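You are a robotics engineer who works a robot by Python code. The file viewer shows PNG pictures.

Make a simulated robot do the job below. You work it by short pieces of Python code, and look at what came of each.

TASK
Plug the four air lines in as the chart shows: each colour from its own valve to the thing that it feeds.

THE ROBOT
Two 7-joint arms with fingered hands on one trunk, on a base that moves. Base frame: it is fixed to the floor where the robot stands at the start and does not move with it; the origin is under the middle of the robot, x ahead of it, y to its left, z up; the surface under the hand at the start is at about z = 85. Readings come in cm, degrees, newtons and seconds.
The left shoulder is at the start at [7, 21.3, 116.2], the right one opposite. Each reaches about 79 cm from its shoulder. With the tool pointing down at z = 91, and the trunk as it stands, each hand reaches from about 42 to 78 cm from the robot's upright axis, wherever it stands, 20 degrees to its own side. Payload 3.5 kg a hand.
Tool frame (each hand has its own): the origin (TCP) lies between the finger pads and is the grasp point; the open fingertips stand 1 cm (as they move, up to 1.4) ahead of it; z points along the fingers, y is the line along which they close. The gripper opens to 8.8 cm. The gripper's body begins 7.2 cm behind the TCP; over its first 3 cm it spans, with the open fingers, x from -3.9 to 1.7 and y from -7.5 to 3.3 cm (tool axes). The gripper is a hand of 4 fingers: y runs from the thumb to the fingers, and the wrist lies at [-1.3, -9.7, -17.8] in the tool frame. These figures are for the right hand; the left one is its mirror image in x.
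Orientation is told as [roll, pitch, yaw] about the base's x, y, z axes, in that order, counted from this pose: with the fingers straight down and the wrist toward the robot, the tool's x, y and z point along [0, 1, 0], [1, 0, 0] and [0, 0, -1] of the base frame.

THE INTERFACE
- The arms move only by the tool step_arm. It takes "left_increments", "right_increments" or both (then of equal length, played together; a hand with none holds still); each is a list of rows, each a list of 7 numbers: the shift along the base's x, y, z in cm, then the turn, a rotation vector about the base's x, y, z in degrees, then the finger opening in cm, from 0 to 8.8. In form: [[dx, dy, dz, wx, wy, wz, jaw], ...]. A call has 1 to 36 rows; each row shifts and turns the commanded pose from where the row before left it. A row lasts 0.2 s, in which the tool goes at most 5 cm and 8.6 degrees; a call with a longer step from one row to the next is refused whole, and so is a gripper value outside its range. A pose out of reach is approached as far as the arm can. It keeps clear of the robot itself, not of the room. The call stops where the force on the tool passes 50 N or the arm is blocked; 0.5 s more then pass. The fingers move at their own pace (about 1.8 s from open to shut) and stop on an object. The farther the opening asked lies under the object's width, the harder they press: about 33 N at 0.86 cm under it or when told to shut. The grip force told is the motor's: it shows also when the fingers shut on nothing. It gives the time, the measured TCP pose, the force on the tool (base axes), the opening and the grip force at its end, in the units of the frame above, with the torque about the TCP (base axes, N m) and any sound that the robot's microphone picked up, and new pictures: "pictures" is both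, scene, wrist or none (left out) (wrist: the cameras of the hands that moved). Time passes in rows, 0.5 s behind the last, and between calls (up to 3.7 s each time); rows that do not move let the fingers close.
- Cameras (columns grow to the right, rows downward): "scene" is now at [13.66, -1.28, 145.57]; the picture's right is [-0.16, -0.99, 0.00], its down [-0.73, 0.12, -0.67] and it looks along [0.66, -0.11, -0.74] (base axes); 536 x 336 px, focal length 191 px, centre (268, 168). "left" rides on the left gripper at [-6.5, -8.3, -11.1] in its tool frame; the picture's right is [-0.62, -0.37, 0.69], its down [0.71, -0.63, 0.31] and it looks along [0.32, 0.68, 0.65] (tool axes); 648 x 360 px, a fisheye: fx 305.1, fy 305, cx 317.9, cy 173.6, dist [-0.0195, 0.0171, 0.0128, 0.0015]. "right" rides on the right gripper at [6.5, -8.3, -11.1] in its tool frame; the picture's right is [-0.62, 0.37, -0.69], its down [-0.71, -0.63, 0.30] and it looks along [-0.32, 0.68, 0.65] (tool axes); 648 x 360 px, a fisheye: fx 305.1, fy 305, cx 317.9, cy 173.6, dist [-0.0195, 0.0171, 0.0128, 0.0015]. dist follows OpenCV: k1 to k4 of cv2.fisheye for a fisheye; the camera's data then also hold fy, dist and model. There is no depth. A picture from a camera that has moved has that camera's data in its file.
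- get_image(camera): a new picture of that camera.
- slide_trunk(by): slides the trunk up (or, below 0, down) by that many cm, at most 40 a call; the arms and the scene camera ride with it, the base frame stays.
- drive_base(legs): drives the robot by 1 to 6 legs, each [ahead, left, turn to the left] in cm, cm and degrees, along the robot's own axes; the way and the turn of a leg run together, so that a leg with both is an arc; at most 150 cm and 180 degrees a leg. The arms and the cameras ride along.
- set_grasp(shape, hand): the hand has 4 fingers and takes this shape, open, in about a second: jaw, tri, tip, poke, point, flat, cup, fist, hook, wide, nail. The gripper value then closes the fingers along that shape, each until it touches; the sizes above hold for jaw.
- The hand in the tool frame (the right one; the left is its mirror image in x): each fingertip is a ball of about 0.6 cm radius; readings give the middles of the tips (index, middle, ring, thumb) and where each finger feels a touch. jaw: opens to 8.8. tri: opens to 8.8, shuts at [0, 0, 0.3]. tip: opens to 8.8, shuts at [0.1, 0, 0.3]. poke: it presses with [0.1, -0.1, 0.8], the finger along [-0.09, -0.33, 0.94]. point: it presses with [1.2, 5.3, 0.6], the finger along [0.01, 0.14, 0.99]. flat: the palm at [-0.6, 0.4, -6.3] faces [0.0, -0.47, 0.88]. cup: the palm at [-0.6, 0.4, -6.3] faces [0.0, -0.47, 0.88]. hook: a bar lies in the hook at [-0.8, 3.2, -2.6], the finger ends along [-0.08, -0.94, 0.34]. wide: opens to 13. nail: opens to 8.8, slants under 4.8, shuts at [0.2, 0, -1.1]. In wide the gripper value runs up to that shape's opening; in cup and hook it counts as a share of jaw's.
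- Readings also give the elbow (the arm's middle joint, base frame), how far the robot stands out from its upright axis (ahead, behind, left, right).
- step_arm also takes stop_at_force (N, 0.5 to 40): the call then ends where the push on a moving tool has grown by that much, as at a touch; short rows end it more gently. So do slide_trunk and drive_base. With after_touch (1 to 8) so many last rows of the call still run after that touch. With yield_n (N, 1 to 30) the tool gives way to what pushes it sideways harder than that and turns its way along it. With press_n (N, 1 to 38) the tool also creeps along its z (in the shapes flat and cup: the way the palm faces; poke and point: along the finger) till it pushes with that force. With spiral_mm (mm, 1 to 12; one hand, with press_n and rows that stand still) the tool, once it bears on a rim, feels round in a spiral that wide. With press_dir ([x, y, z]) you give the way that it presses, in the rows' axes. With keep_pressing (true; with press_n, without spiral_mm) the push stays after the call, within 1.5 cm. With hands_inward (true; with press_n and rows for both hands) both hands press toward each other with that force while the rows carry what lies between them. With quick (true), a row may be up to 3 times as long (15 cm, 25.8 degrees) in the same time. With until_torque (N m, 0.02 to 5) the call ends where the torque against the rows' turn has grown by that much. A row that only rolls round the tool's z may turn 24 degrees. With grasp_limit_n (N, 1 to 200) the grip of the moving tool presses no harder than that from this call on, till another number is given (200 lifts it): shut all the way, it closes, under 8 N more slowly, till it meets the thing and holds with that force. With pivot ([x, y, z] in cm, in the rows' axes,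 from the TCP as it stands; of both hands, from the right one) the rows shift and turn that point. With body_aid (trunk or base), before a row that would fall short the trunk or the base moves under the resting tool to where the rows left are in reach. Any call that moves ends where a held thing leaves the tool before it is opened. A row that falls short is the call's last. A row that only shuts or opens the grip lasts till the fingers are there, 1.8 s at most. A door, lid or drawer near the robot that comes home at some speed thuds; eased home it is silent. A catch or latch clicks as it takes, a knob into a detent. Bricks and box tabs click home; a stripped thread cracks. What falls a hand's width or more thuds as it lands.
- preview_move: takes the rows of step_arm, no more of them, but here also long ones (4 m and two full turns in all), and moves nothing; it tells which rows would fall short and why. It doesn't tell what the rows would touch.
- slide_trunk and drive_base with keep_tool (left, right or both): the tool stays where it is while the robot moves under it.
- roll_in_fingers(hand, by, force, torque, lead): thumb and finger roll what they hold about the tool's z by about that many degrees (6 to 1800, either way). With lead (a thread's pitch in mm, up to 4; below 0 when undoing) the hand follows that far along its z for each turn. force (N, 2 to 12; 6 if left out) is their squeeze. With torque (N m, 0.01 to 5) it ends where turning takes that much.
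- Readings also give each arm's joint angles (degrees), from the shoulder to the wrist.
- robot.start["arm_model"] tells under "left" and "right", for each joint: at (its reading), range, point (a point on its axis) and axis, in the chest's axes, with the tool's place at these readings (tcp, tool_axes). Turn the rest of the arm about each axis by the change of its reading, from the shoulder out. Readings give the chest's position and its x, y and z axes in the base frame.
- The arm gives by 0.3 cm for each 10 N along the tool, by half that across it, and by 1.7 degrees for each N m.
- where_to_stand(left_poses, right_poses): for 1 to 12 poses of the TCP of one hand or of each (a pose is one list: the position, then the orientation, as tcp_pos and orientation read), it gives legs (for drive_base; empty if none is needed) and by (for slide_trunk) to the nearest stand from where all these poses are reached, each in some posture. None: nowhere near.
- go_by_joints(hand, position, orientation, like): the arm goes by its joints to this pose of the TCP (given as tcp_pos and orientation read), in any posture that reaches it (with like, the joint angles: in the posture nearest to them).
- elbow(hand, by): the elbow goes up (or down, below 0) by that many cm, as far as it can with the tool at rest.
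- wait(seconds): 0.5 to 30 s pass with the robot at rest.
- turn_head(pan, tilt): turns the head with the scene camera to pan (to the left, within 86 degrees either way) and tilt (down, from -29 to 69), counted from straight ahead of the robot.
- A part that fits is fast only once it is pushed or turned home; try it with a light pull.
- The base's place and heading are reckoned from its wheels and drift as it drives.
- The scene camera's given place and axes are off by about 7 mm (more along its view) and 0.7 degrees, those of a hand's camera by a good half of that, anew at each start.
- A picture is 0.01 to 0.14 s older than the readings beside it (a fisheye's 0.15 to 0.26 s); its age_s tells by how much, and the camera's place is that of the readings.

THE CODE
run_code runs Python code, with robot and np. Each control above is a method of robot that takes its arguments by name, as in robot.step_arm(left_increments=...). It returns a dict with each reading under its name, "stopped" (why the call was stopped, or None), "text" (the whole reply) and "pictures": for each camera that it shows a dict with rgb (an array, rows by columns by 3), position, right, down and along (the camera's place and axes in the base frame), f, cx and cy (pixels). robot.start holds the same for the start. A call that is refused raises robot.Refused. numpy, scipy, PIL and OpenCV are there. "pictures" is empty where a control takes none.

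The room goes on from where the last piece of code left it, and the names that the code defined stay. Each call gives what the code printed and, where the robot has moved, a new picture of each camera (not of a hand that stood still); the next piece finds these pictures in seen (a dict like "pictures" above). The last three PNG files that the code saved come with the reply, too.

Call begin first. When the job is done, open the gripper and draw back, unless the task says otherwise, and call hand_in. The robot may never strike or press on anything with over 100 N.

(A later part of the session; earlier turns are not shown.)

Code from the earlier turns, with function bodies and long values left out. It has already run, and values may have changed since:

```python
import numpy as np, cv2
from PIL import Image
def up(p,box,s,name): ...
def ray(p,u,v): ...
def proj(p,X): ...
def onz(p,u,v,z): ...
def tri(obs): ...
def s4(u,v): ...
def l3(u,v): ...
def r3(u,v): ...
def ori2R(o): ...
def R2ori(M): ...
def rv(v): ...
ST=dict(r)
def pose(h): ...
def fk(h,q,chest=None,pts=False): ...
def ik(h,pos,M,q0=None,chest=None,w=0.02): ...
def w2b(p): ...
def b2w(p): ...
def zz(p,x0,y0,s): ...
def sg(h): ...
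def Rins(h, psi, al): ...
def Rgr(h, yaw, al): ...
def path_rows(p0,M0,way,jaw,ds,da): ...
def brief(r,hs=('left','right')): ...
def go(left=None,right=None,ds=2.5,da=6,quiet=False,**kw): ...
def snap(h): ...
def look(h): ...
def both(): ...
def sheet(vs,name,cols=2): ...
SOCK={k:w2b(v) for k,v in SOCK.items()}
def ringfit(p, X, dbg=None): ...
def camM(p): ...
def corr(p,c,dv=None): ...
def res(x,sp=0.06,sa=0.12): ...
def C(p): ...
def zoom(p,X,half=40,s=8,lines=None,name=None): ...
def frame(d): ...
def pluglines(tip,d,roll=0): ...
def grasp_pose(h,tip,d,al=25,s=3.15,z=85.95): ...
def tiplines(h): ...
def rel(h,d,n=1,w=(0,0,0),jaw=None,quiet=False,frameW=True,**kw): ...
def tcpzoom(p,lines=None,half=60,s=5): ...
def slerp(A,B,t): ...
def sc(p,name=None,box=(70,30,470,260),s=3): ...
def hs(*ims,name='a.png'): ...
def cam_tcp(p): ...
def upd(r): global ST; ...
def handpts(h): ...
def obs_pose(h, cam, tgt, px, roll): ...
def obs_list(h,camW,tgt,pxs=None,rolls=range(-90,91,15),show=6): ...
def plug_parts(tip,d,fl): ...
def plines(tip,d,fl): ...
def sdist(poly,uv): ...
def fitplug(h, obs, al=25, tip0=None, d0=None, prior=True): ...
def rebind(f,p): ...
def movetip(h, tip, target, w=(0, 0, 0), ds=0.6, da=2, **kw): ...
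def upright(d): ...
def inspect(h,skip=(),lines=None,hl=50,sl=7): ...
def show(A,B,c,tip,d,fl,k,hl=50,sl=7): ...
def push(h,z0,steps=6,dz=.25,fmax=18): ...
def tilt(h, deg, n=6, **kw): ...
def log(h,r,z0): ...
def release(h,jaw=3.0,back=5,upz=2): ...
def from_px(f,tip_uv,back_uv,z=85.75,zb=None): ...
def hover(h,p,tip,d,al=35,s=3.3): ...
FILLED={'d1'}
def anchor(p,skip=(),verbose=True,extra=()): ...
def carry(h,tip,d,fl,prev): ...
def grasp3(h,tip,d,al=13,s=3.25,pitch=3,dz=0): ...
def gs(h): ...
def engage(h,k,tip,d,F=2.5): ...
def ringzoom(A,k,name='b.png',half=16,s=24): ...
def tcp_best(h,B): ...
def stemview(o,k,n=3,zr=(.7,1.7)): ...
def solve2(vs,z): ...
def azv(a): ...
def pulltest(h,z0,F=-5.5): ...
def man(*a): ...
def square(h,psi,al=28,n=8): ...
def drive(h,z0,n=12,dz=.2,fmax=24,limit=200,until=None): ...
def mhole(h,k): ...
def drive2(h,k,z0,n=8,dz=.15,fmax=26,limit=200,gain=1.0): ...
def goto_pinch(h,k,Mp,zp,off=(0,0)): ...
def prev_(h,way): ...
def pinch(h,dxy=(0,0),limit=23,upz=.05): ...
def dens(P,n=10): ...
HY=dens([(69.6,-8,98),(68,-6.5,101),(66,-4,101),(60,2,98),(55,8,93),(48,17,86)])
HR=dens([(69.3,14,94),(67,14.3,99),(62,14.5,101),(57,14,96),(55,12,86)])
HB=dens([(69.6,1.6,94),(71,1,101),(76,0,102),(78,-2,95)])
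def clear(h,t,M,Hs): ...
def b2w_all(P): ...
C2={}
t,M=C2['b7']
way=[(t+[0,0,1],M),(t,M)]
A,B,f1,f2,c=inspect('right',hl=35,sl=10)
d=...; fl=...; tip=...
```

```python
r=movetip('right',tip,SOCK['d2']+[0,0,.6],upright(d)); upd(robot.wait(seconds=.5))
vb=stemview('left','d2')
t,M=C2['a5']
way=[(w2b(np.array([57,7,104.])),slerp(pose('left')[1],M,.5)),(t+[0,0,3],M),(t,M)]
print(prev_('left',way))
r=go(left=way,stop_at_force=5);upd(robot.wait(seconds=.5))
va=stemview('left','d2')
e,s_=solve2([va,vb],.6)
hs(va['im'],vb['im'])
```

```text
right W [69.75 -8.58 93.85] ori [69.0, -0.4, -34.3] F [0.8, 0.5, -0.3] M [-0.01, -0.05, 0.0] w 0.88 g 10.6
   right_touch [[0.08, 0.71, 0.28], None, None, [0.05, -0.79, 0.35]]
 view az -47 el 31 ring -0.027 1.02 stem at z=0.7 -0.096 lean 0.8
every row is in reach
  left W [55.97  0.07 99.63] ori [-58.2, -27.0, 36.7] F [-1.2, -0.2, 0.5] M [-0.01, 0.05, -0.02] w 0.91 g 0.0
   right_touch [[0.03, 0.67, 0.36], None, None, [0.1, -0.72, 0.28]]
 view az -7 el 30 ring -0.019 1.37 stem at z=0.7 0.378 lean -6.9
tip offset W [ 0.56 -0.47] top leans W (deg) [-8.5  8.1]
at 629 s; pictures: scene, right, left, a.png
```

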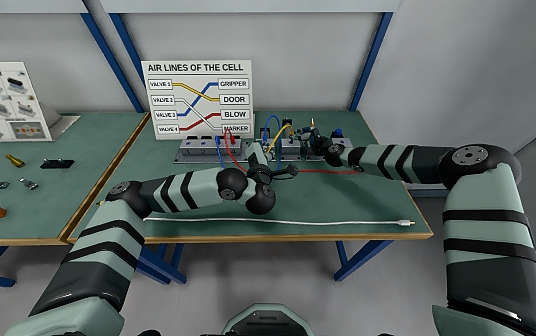

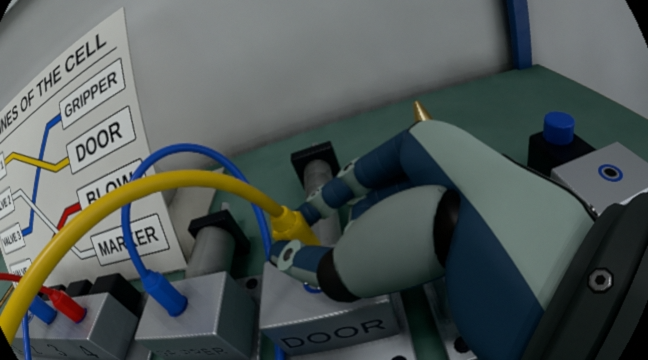

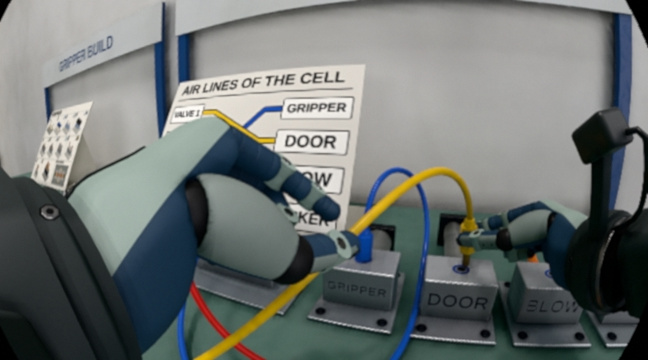

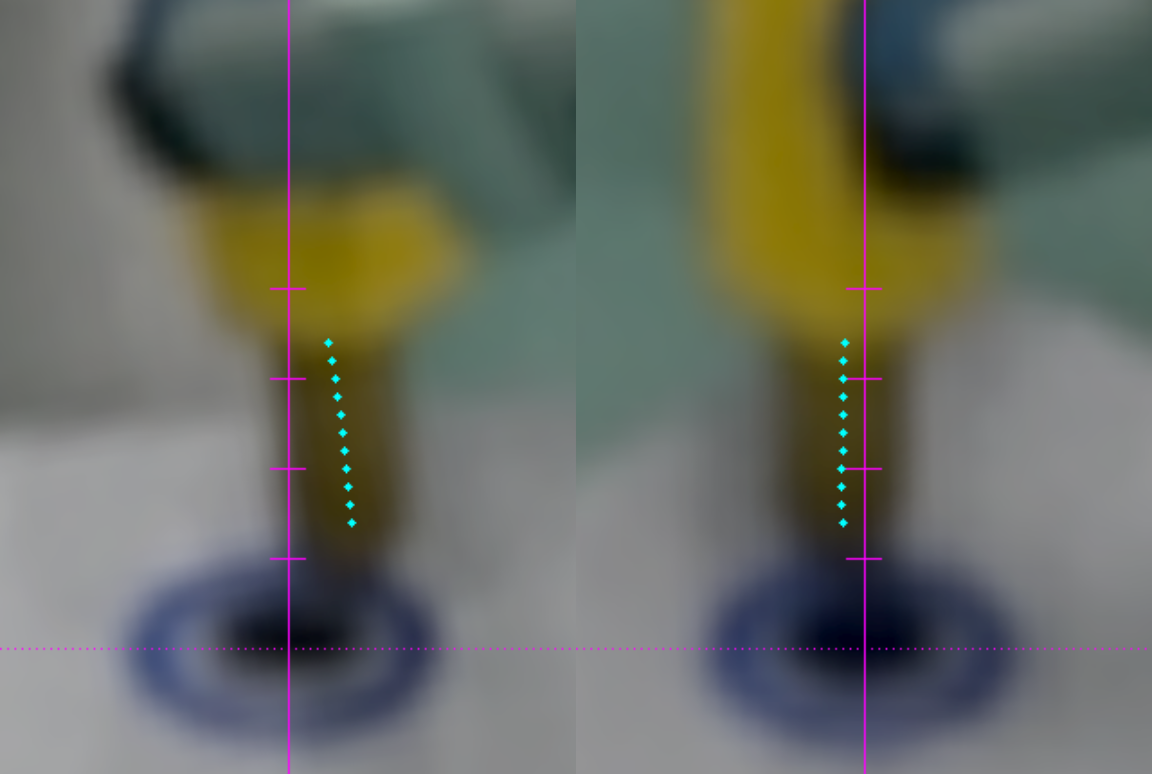

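```python
B_old=B
A,B,f1,f2,c=inspect('right',hl=35,sl=10)
def crop(p,x0,y0,w,h_,s): return np.array(Image.fromarray(p['rgb']).crop((x0,y0,x0+w,y0+h_)).resize((w*s,h_*s),Image.BICUBIC))
Image.fromarray(np.hstack([crop(B_old,200,150,140,140,5),crop(B,200,150,140,140,5)])).save('b.png')
print(ST['left_force'],ST.get('left_touch'))
```

```text
anchor left [('d2', [0.6, 1.2], 0.34)] corr [ 0.06  0.05  0.07 -0.01 -0.06  0.06]
anchor right [('d4', [-1.1, -1.6], 0.67)] corr [-0.09 -0.   -0.04  0.04  0.01 -0.07]
[0.5, 0.6, -0.4] None
at 630 s; pictures: scene, a.png, b.png
```

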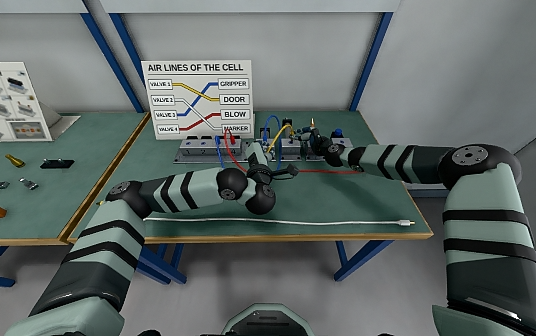

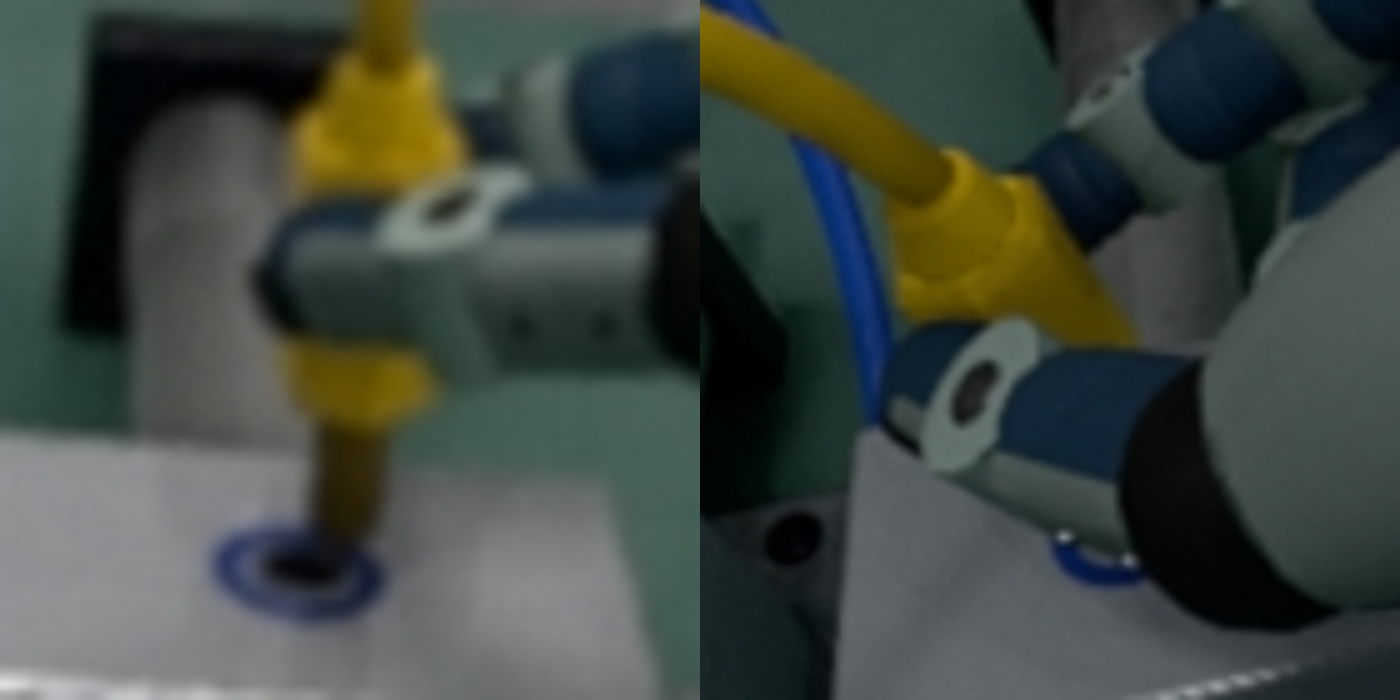

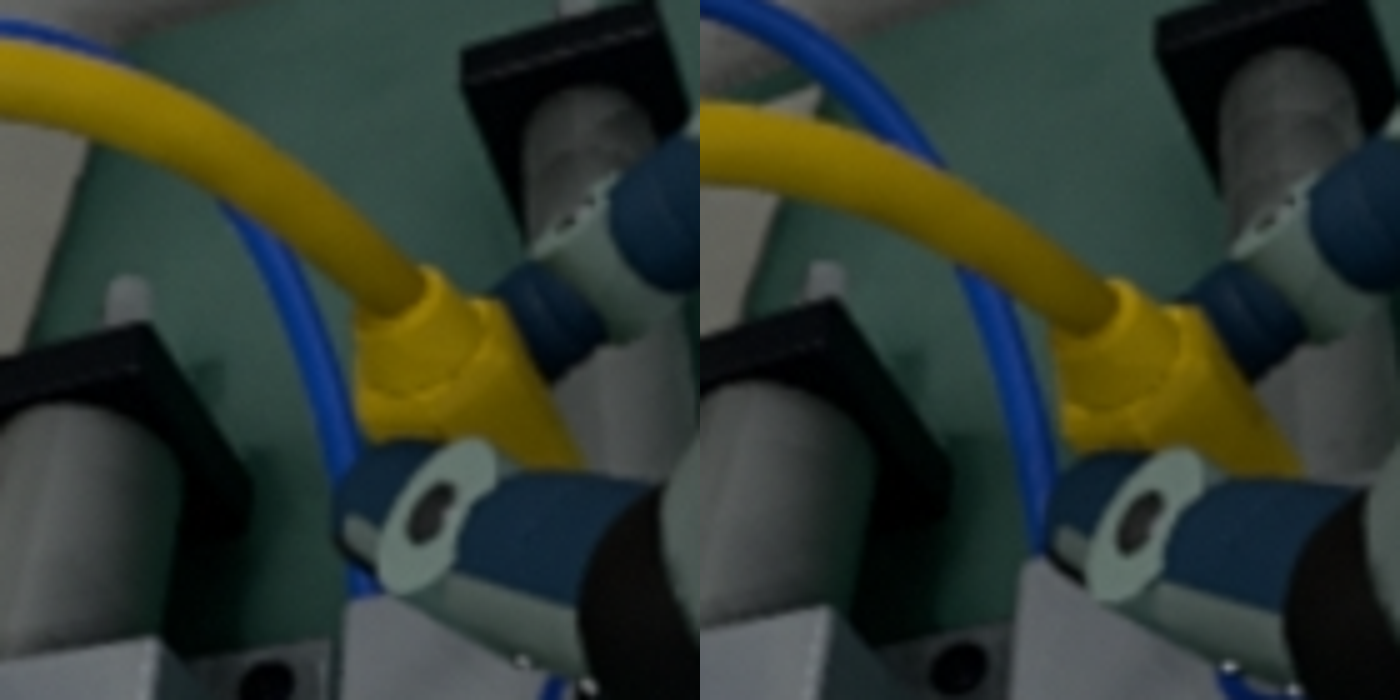

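```python
tip,d,fl=fitplug('right',[(f1,'tip',343,530),(f1,'hex',295,150),(f1,'hex',285,370),(f1,'hex',468,150),(f1,'hex',441,380),(f1,'stem',311,480),(f1,'stem',386,480),(f1,'col',385,62),(f2,'hex',345,200),(f2,'hex',437,335),(f2,'hex',196,285),(f2,'col',230,185)],al=20)
show(A,B,c,tip,d,fl,'d2')
Image.fromarray(snap('scene')['rgb'][100:240,190:400]).resize((1260,840),Image.BICUBIC).save('s.png')
```

```text
tip W [69.84 -8.71 90.64] dir W [ 0.02 -0.08 -1.  ] tilt 4.7 | tool tip [-2.88  0.07  1.24] dir [-0.95  0.04  0.29] sd [0.08 0.03 0.04 0.02 0.01]
  res [ 0.2 -0.1 -0.3  1.  -0.8  0.3 -1.3 -0.8  0.2 -1.   1.4 -0.5 -0.2 -0.6  0.6 -0.  -0.2  0.   0.7]
tip-socket W [-0.02 -0.37  0.55]
at 630 s; pictures: a.png, s.png
```

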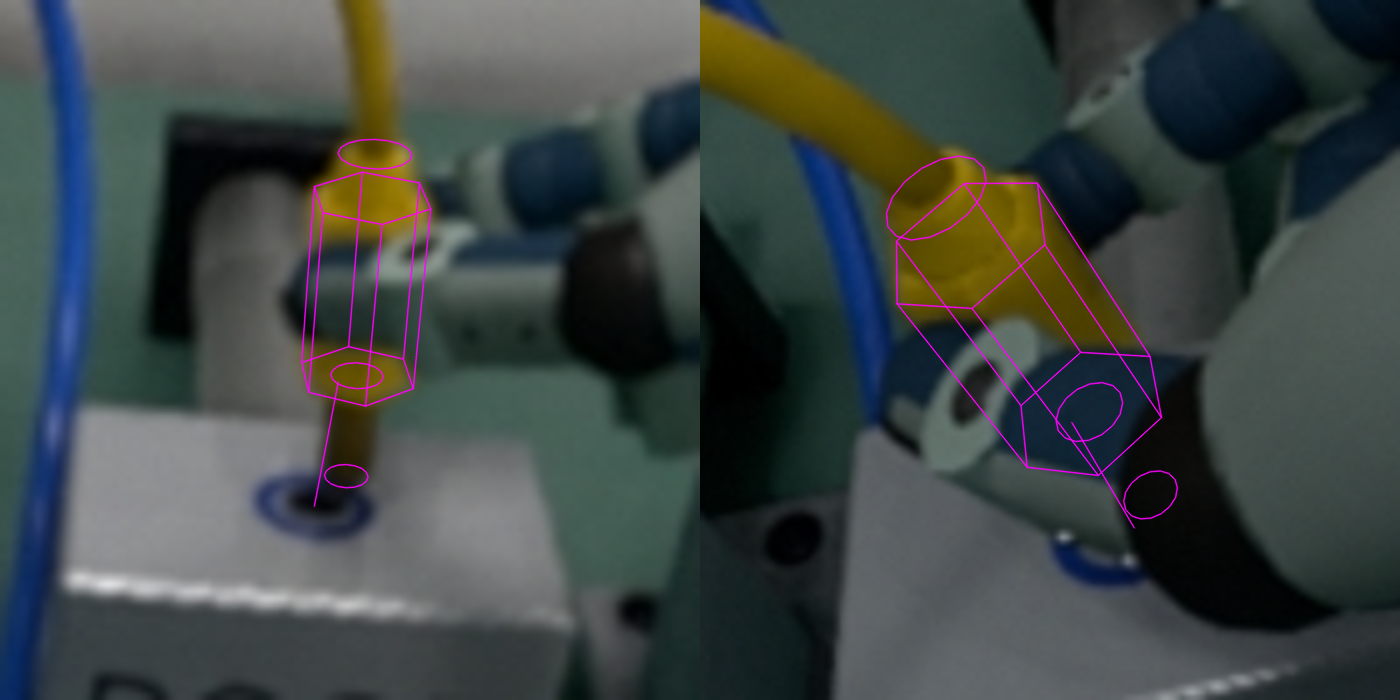

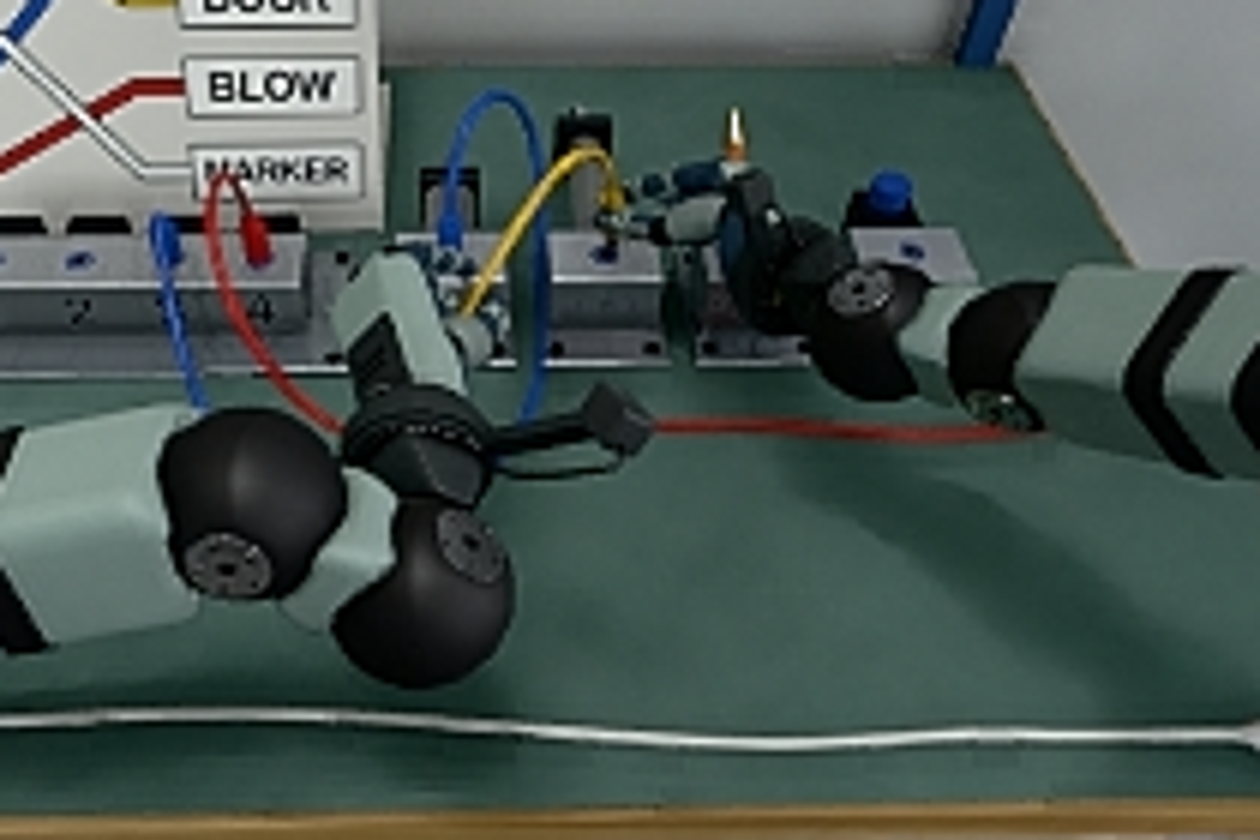

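```python
v1_=stemview('left','d2',zr=(.7,1.5)); upd(robot.wait(seconds=4)); v2_=stemview('left','d2',zr=(.7,1.5)); gs('right')
hs(v1_['im'],v2_['im'])
```

```text
view az -7 el 30 ring 0.004 1.37 stem at z=0.7 0.368 lean -5.4
 view az -7 el 30 ring -0.029 1.37 stem at z=0.7 0.372 lean -6.5
   grip 11.0 w 0.88 tips [[0.01, 1.06, 0.41], [-0.01, -1.18, 0.16]] touch [[0.01, 0.73, 0.36], [0.11, -0.8, 0.34]]
at 634 s; pictures: scene, a.png
```

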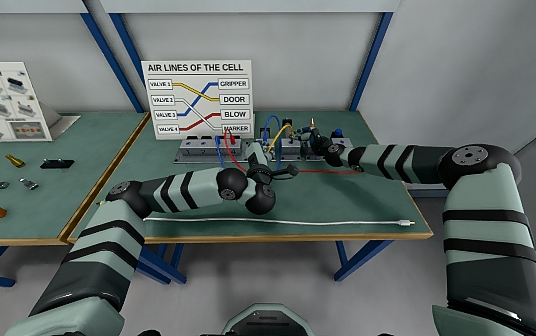

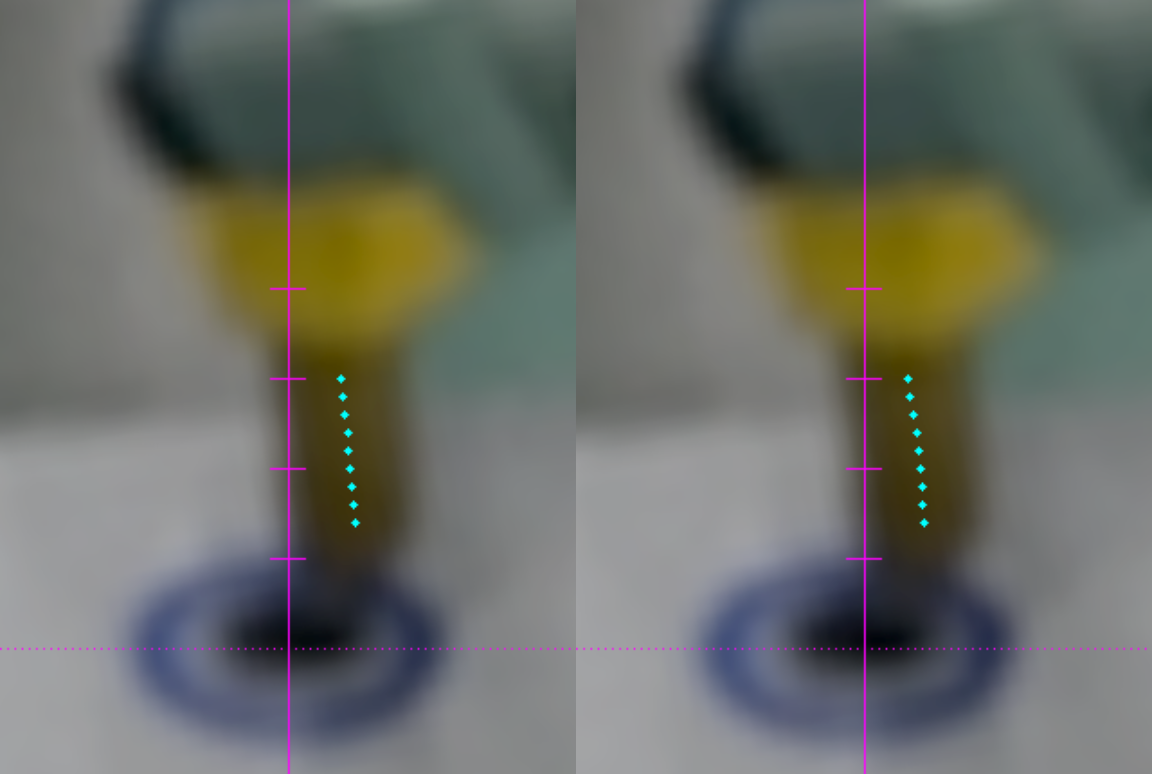

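```python
rel('left',[-1,0,2],3,quiet=True);upd(robot.wait(seconds=.5))
v1_=stemview('left','d2',zr=(.7,1.5))
r=movetip('right',tip,SOCK['d2']+[0,0,.6],upright(d)*.6); upd(robot.wait(seconds=.5))
va=stemview('left','d2',zr=(.7,1.5))
OLA=pose('left')
t,M=C2['b7']
wayB=[(OLA[0]+[0,0,3],OLA[1]),(w2b(np.array([59,4,106.5])),slerp(OLA[1],M,.5)),(t+[0,0,1.5],M),(t,M)]
print(prev_('left',wayB))
r=go(left=wayB,stop_at_force=5);upd(robot.wait(seconds=.5))
vb=stemview('left','d2',zr=(.7,1.5))
e,s_=solve2([va,vb],.6)
hs(va['im'],vb['im'])
```

```text
view az -7 el 32 ring -0.028 1.34 stem at z=0.7 0.372 lean -5.8
  right W [69.75 -8.5  93.94] ori [71.0, 1.4, -34.1] F [0.5, -1.3, -0.5] M [-0.02, -0.01, 0.03] w 0.88 g 9.9
   right_touch [[0.02, 0.71, 0.29], None, None, [0.06, -0.8, 0.26]]
 view az -7 el 32 ring -0.034 1.36 stem at z=0.7 -0.079 lean -3.2
every row is in reach
  left W [ 63.77   8.29 103.42] ori [-52.4, -35.9, -9.7] F [-0.7, 0.5, 0.0] M [-0.04, -0.01, 0.03] w 0.91 g 0.0
   right_touch [[0.02, 0.67, 0.26], None, None, [0.16, -0.82, 0.27]]
 view az -48 el 31 ring -0.026 1.04 stem at z=0.7 -0.26 lean 2.3
tip offset W [0.33 0.03] top leans W (deg) [-6.8  4.1]
at 644 s; pictures: scene, right, left, a.png
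```

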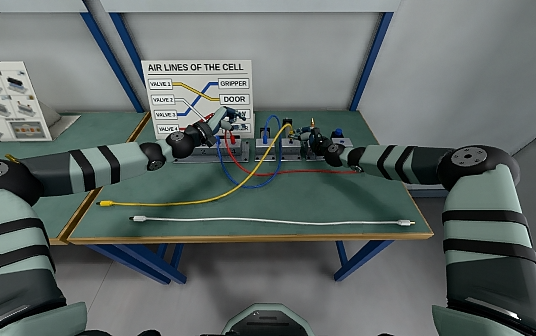

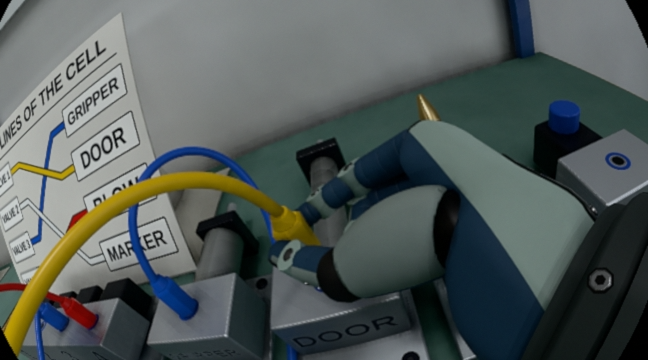

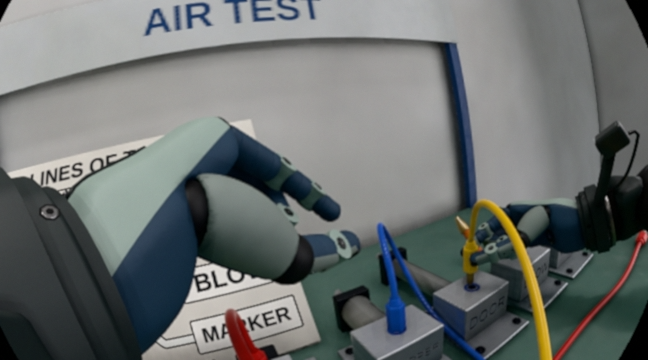

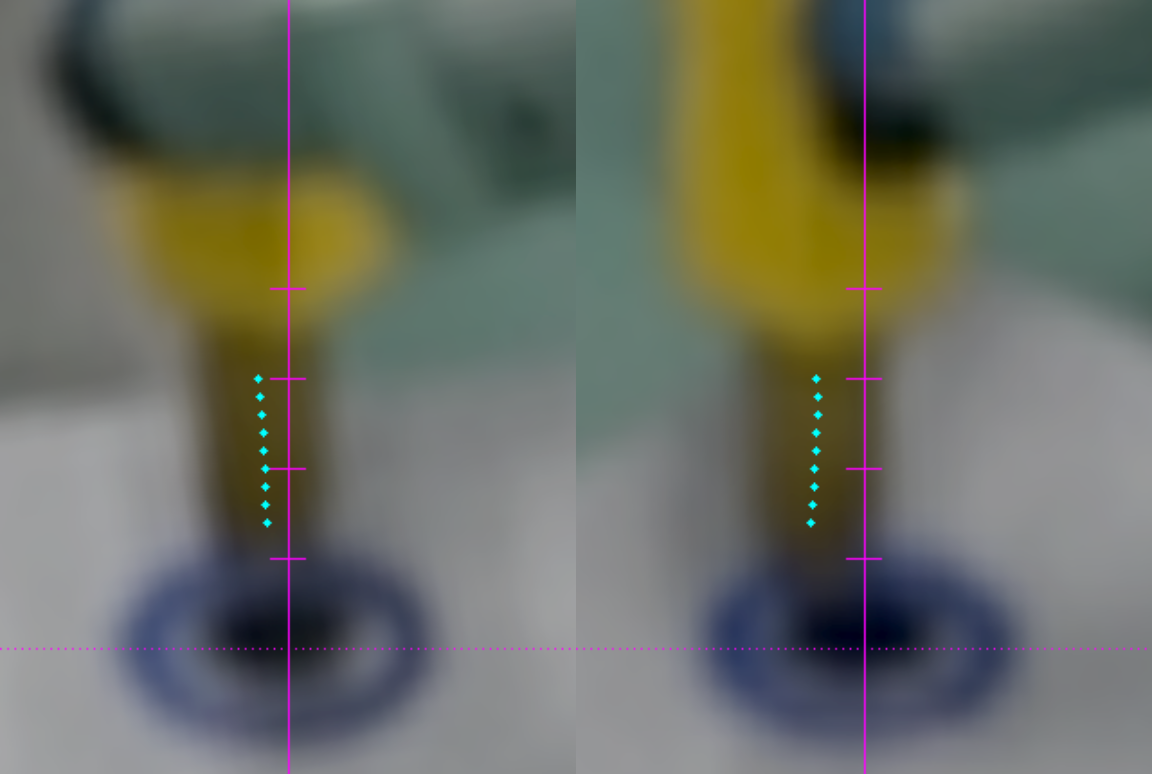

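```python
e=man((va,275,269),(vb,861,819))
rel('right',[-e[0],-e[1],-.25],3);upd(robot.wait(seconds=.5))
vb=stemview('left','d2',zr=(.5,1.3))
OLB=pose('left')
wayA=[(OLB[0]+[0,0,1.5],OLB[1]),(w2b(np.array([59,4,106.5])),slerp(OLA[1],OLB[1],.5)),(OLA[0]+[0,0,3],OLA[1]),OLA]
r=go(left=wayA,stop_at_force=5,quiet=True);upd(robot.wait(seconds=.5))
va=stemview('left','d2',zr=(.5,1.3))
e,s_=solve2([va,vb],.35)
hs(va['im'],vb['im'])
```

```text
offset W [ 0.32 -0.01]
  right W [69.41 -8.35 93.83] ori [71.0, 1.4, -34.2] F [-0.1, 0.6, -0.1] M [-0.02, 0.01, -0.03] w 0.88 g 10.6
   right_touch [[-0.03, 0.72, 0.28], None, None, [0.09, -0.83, 0.27]]
 view az -48 el 31 ring -0.119 1.31 stem at z=0.5 -0.03 lean 0.5
 view az -7 el 32 ring -0.012 1.23 stem at z=0.5 -0.119 lean -2.5
tip offset W [-0.07  0.12] top leans W (deg) [-3.4  2.9]
at 654 s; pictures: scene, right, left, a.png
```

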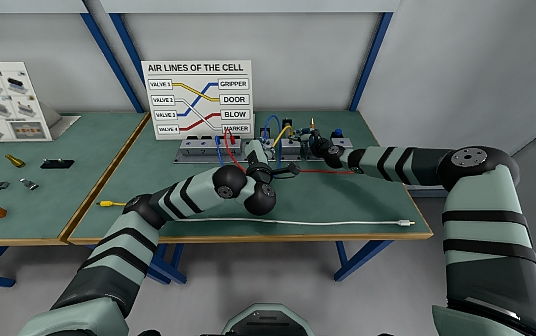

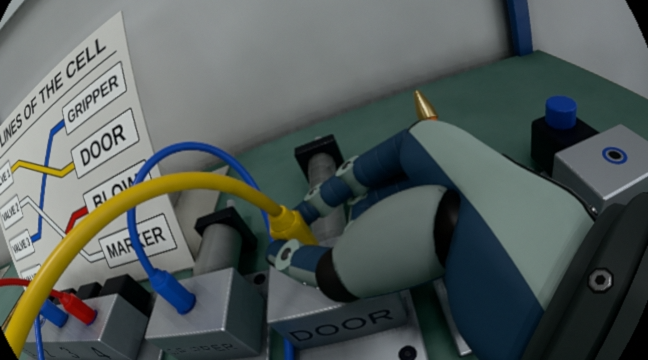

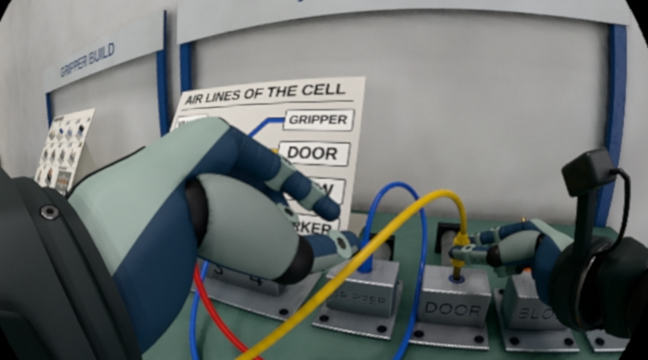

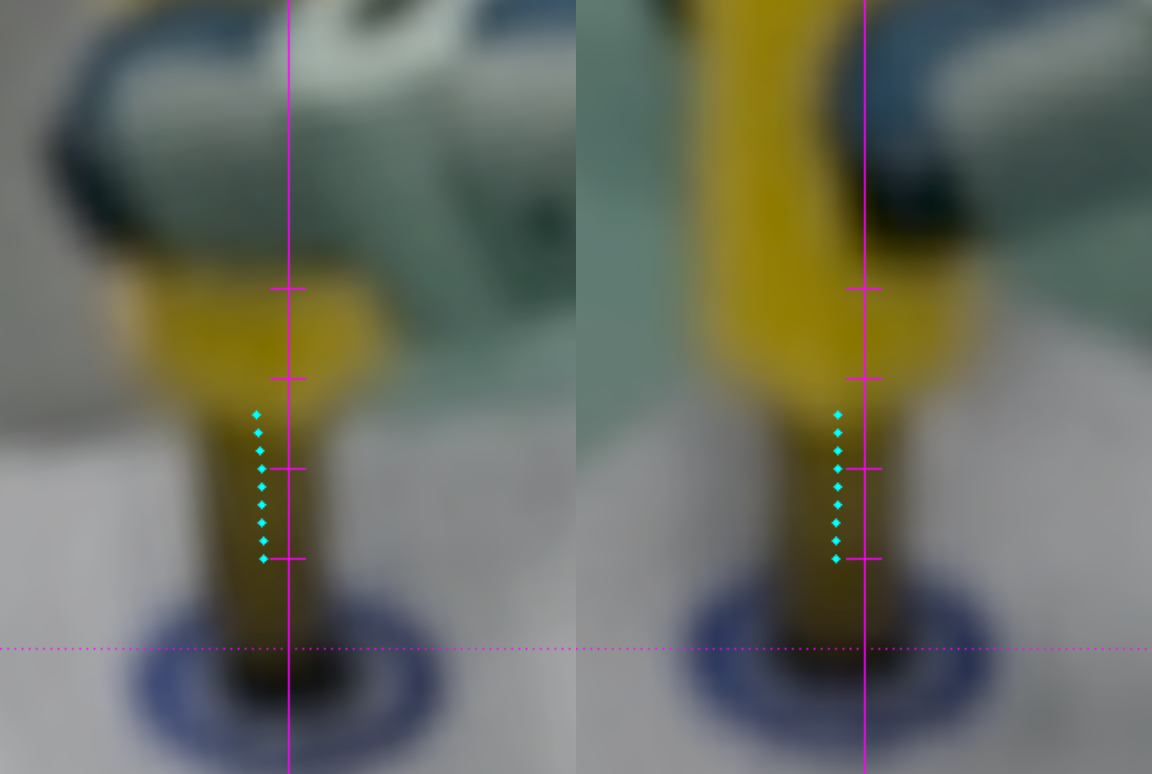

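```python
e=man((va,287,272),(vb,841,839))
rel('right',[-e[0]*.8,-e[1]*.9,0],2);upd(robot.wait(seconds=.5))
zs=pose('right')[0][2]; z0=zs-.33
r=rel('right',[0,0,-1.2],12,stop_at_force=3);log('right',r,z0)
upd(robot.wait(seconds=.5));log('right',ST,z0)
va=stemview('left','d2',zr=(.3,.9))
hs(va['im'])
```

```text
offset W [-0.07  0.09]
  right W [69.43 -8.51 93.75] ori [71.0, 1.5, -34.2] F [-0.2, -1.0, -1.0] M [0.01, 0.03, -0.01] w 0.98 g 10.4
   right_touch [[0.25, 0.63, 0.26], None, None, [0.21, -0.82, 0.3]]
  right W [69.62 -8.53 92.86] ori [71.0, 1.4, -34.2] F [1.0, 0.8, 2.0] M [-0.04, -0.05, -0.02] w 0.93 g 17.8
  STOPPED stopped in row 11 (right hand): the force on the tool changed by as much as was asked; the commanded pose now lies on the row's line, as far along as the tool got
   right_touch [[-0.05, 0.7, 0.25], None, None, [0.16, -0.83, 0.24]]
W [69.62 -8.53 92.86] depth 0.6 F [0.9 1.  2. ] M [-0.03 -0.06 -0.02] g 17.8  [0.04, 1.01, 0.28] [0.16, -1.18, 0.16] [] stopped in row 11 (right hand): the force on the tool changed by as much as was asked; the commanded pose now lies on the row's line, as far along as the tool got
W [69.62 -8.56 92.87] depth 0.59 F [1.1 0.3 0.8] M [-0.01 -0.02  0.  ] g 13.4  [0.04, 1.09, 0.27] [0.22, -1.17, 0.24] [] 
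 view az -7 el 32 ring 0.026 1.26 stem at z=0.3 0.021 lean -1.0
at 658 s; pictures: scene, right, a.png
```

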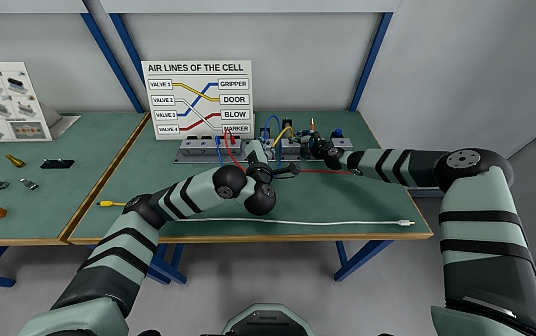

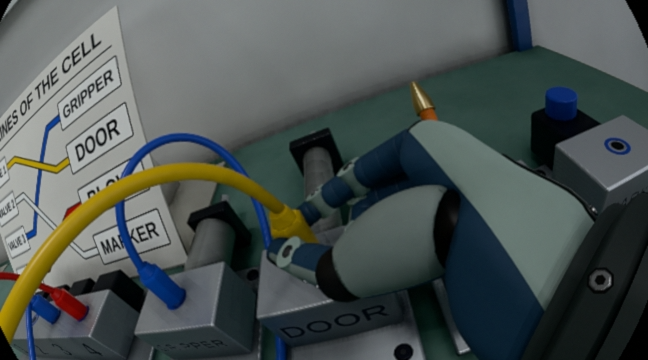

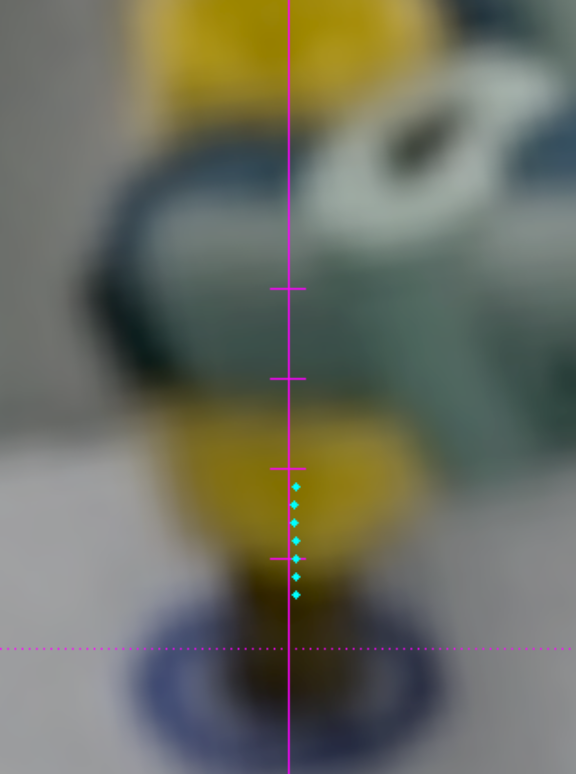

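```python
r=drive('right',z0,n=6,dz=.2,fmax=9,limit=26)
A,B,f1,f2,c=inspect('right',hl=45,sl=7)
```

```text
W [69.77 -8.74 92.93] depth 0.53 F [ 0.9 -0.5  2.1] M [-0.01 -0.01 -0.03] g 24.6  [0.05, 1.08, 0.28] [0.21, -1.12, 0.29] [] 
W [69.68 -8.75 92.88] depth 0.58 F [ 1.3 -0.3  4.1] M [ 0.   -0.03  0.  ] g 26.1  [0.05, 1.08, 0.28] [0.22, -1.11, 0.22] [] 
W [69.7  -8.71 92.63] depth 0.83 F [ 0.5 -0.8  2.8] M [-0.   -0.05  0.01] g 26.5  [0.05, 1.08, 0.28] [0.22, -1.11, 0.22] [] 
W [69.7  -8.59 92.38] depth 1.08 F [1.1 0.2 4.2] M [-0.02 -0.05  0.03] g 26.5  [0.05, 1.08, 0.28] [0.22, -1.11, 0.22] [] 
W [69.7  -8.56 92.33] depth 1.13 F [-0.9 -0.3  5.8] M [-0.   -0.03  0.04] g 25.8  [0.05, 1.08, 0.28] [0.22, -1.11, 0.22] [] 
W [69.56 -8.68 92.3 ] depth 1.16 F [0.6 0.  7.1] M [ 0.02 -0.05 -0.04] g 26.3  [0.05, 1.08, 0.28] [0.22, -1.11, 0.22] [] 
anchor left [] corr [0. 0. 0. 0. 0. 0.]
anchor right [('d4', [2.1, -1.4], 0.66)] corr [ 0.06  0.09 -0.08  0.07 -0.01  0.05]
at 662 s; pictures: scene, right, a.png
```

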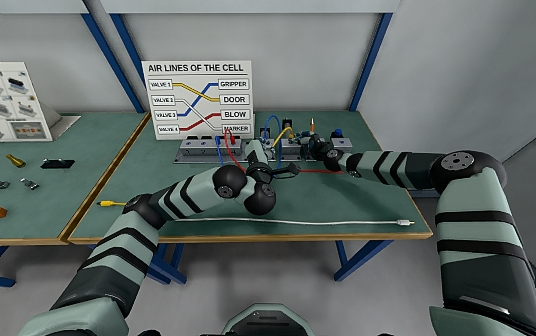

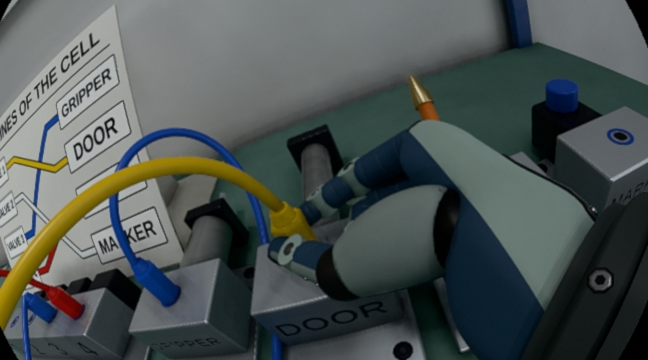

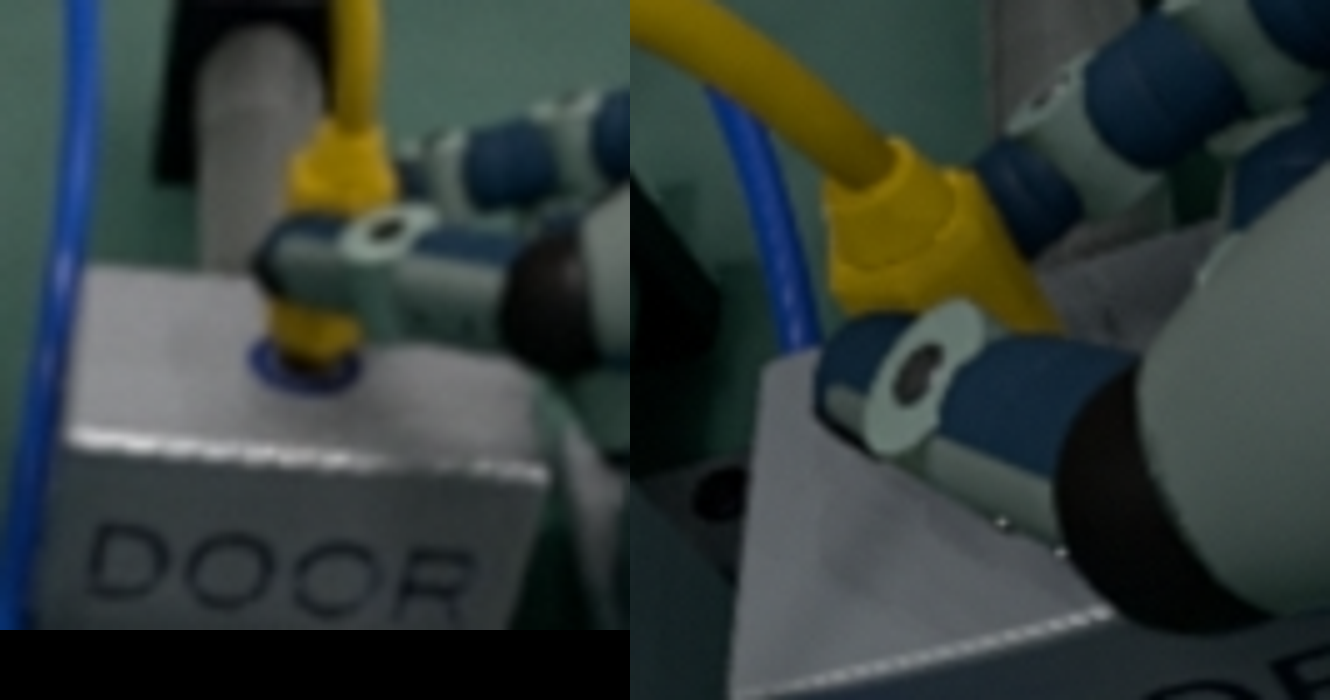

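```python
r=tilt('right',8,n=5,quiet=True);log('right',r,z0)
r=drive('right',z0,n=4,dz=.2,fmax=13,limit=26)
if not r.get('heard'): r=drive('right',z0,n=8,dz=.2,fmax=24,limit=200)
A,B,f1,f2,c=inspect('right',hl=45,sl=7)
```

```text
W [69.62 -8.5  92.2 ] depth 1.26 F [1.  0.1 7.1] M [ 0.02 -0.05 -0.02] g 26.3  [0.05, 1.08, 0.28] [0.22, -1.11, 0.22] [] 
W [69.83 -8.6  92.22] depth 1.24 F [ 0.  -0.1  9.5] M [ 0.05 -0.01 -0.01] g 25.8  [0.05, 1.08, 0.28] [0.22, -1.11, 0.22] [] 
W [69.8  -8.63 92.18] depth 1.28 F [-0.7  0.7 11.2] M [ 0.09 -0.04  0.  ] g 25.9  [0.05, 1.08, 0.28] [0.22, -1.11, 0.22] [] 
W [69.85 -8.53 92.15] depth 1.31 F [ 0.4  0.4 12.1] M [ 0.08 -0.06  0.  ] g 25.8  [0.05, 1.08, 0.28] [0.22, -1.11, 0.22] [] 
W [69.75 -8.47 92.09] depth 1.37 F [-0.8 -0.9 14.2] M [ 0.06 -0.07 -0.01] g 26.3  [0.05, 1.08, 0.28] [0.22, -1.11, 0.22] [] 
W [69.8  -8.46 91.49] depth 1.97 F [-3.5 -0.9 11.8] M [ 0.04 -0.02 -0.03] g 33.5 snap [0.05, 1.08, 0.28] [0.19, -1.08, 0.22] [] 
anchor left [] corr [0. 0. 0. 0. 0. 0.]
anchor right [('d4', [1.2, 0.2], 0.67)] corr [ 0.06  0.03 -0.02  0.02 -0.01  0.05]
at 666 s; pictures: scene, right, a.png
```

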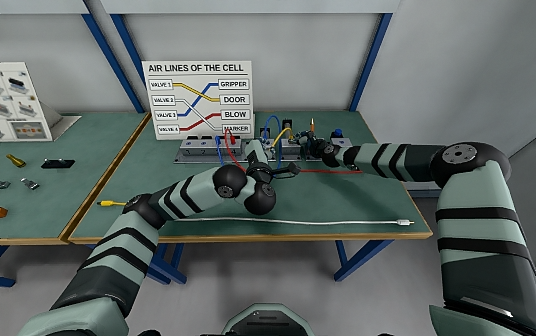

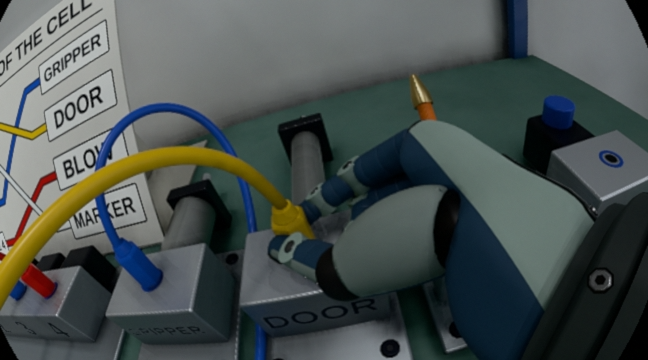

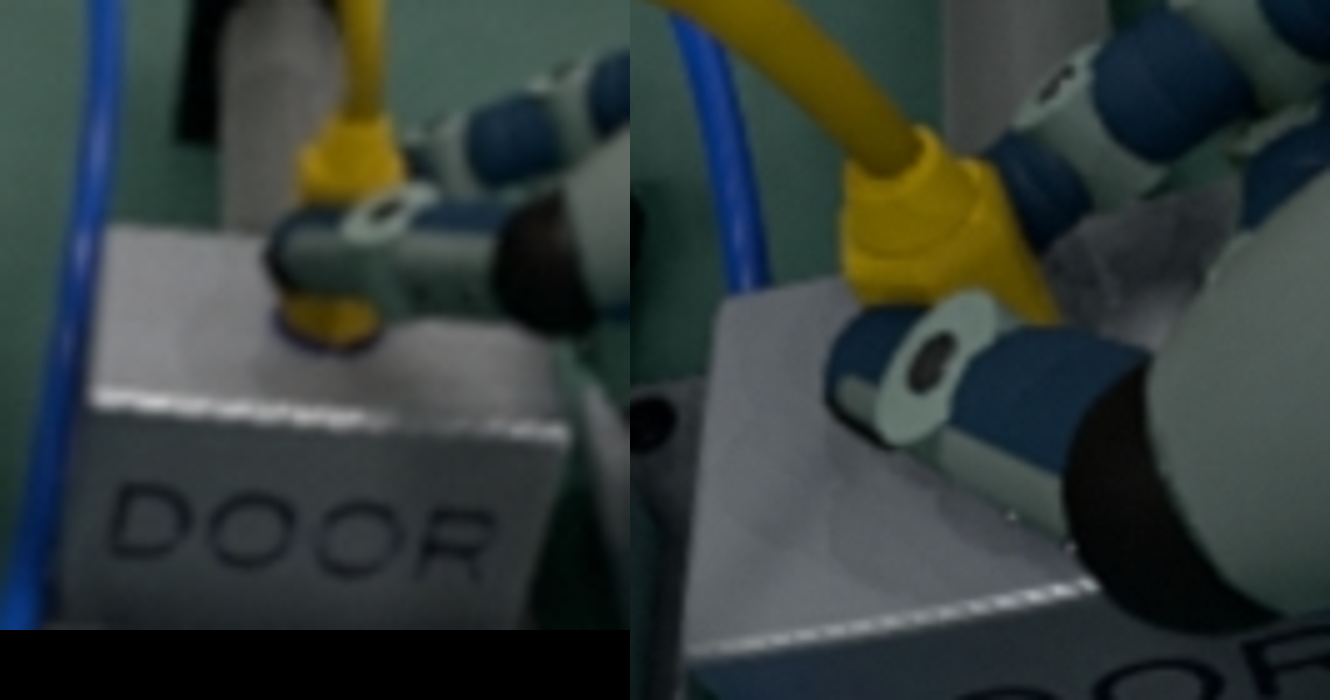

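```python
r=pulltest('right',z0)
FILLED.add('d2')
r=rel('right',[0,0,r['right_force'][2]*.05],2,quiet=True);log('right',r,z0)
r=rel('right',[0,0,0],4,jaw=3.2,quiet=True);gs('right')
t,M=pose('right'); r=rel('right',-M[:,2]*8,8,frameW=False,stop_at_force=5)
r=rel('right',[-3,-3,5],4,stop_at_force=5)
A=look('left'); zoom(A,SOCK['d2']+[0,0,1],45,7,None,'a.png')
Image.fromarray(snap('scene')['rgb'][90:260,190:470]).resize((1400,850),Image.BICUBIC).save('s.png')
```

```text
W [69.67 -8.51 91.76] depth 1.7 F [-1.1  0.8  3.7] M [ 0.05 -0.   -0.04] g 33.0  [0.08, 1.13, 0.28] [0.09, -1.04, 0.11] [] 
W [69.64 -8.5  91.79] depth 1.67 F [-0.2  2.   2.4] M [ 0.04  0.06 -0.03] g 33.1  [0.08, 1.13, 0.28] [-0.06, -1.02, 0.25] [] 
W [69.55 -8.61 91.8 ] depth 1.66 F [-0.9  2.4 -0.4] M [0.06 0.05 0.01] g 33.1  [0.08, 1.13, 0.28] [-0.06, -1.02, 0.25] [] 
W [69.53 -8.61 91.84] depth 1.62 F [-0.7  3.  -1.8] M [ 0.07  0.04 -0.04] g 32.7  [0.08, 1.13, 0.28] [-0.06, -1.02, 0.25] [] 
W [69.56 -8.47 91.89] depth 1.57 F [-2.5  2.2 -4.9] M [ 0.04  0.06 -0.01] g 32.8  [0.08, 1.13, 0.28] [-0.09, -1.0, 0.17] [] 
W [69.54 -8.49 91.91] depth 1.55 F [-1.7  2.8 -5.8] M [0.04 0.07 0.03] g 33.1  [0.08, 1.13, 0.28] [-0.09, -1.0, 0.17] [] 
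W [69.57 -8.49 91.9 ] depth 1.56 F [-2.   2.6 -5.2] M [ 0.07  0.06 -0.04] g 32.7  [0.08, 1.13, 0.28] [-0.09, -1.0, 0.17] [] 
   grip 0.0 w 3.34 tips [[0.01, 2.24, 0.29], [0.04, -2.19, 0.21]] touch []
  right W [ 66.72 -15.36  95.78] ori [63.4, 1.3, -34.5] F [0.5, 0.1, 0.4] M [0.03, 0.02, -0.01] w 3.34 g 0.0
  right W [ 63.76 -18.1  100.8 ] ori [63.4, 1.3, -34.5] F [-0.3, 0.2, 0.1] M [-0.03, -0.01, -0.02] w 3.34 g 0.1
at 680 s; pictures: scene, right, a.png, s.png
```

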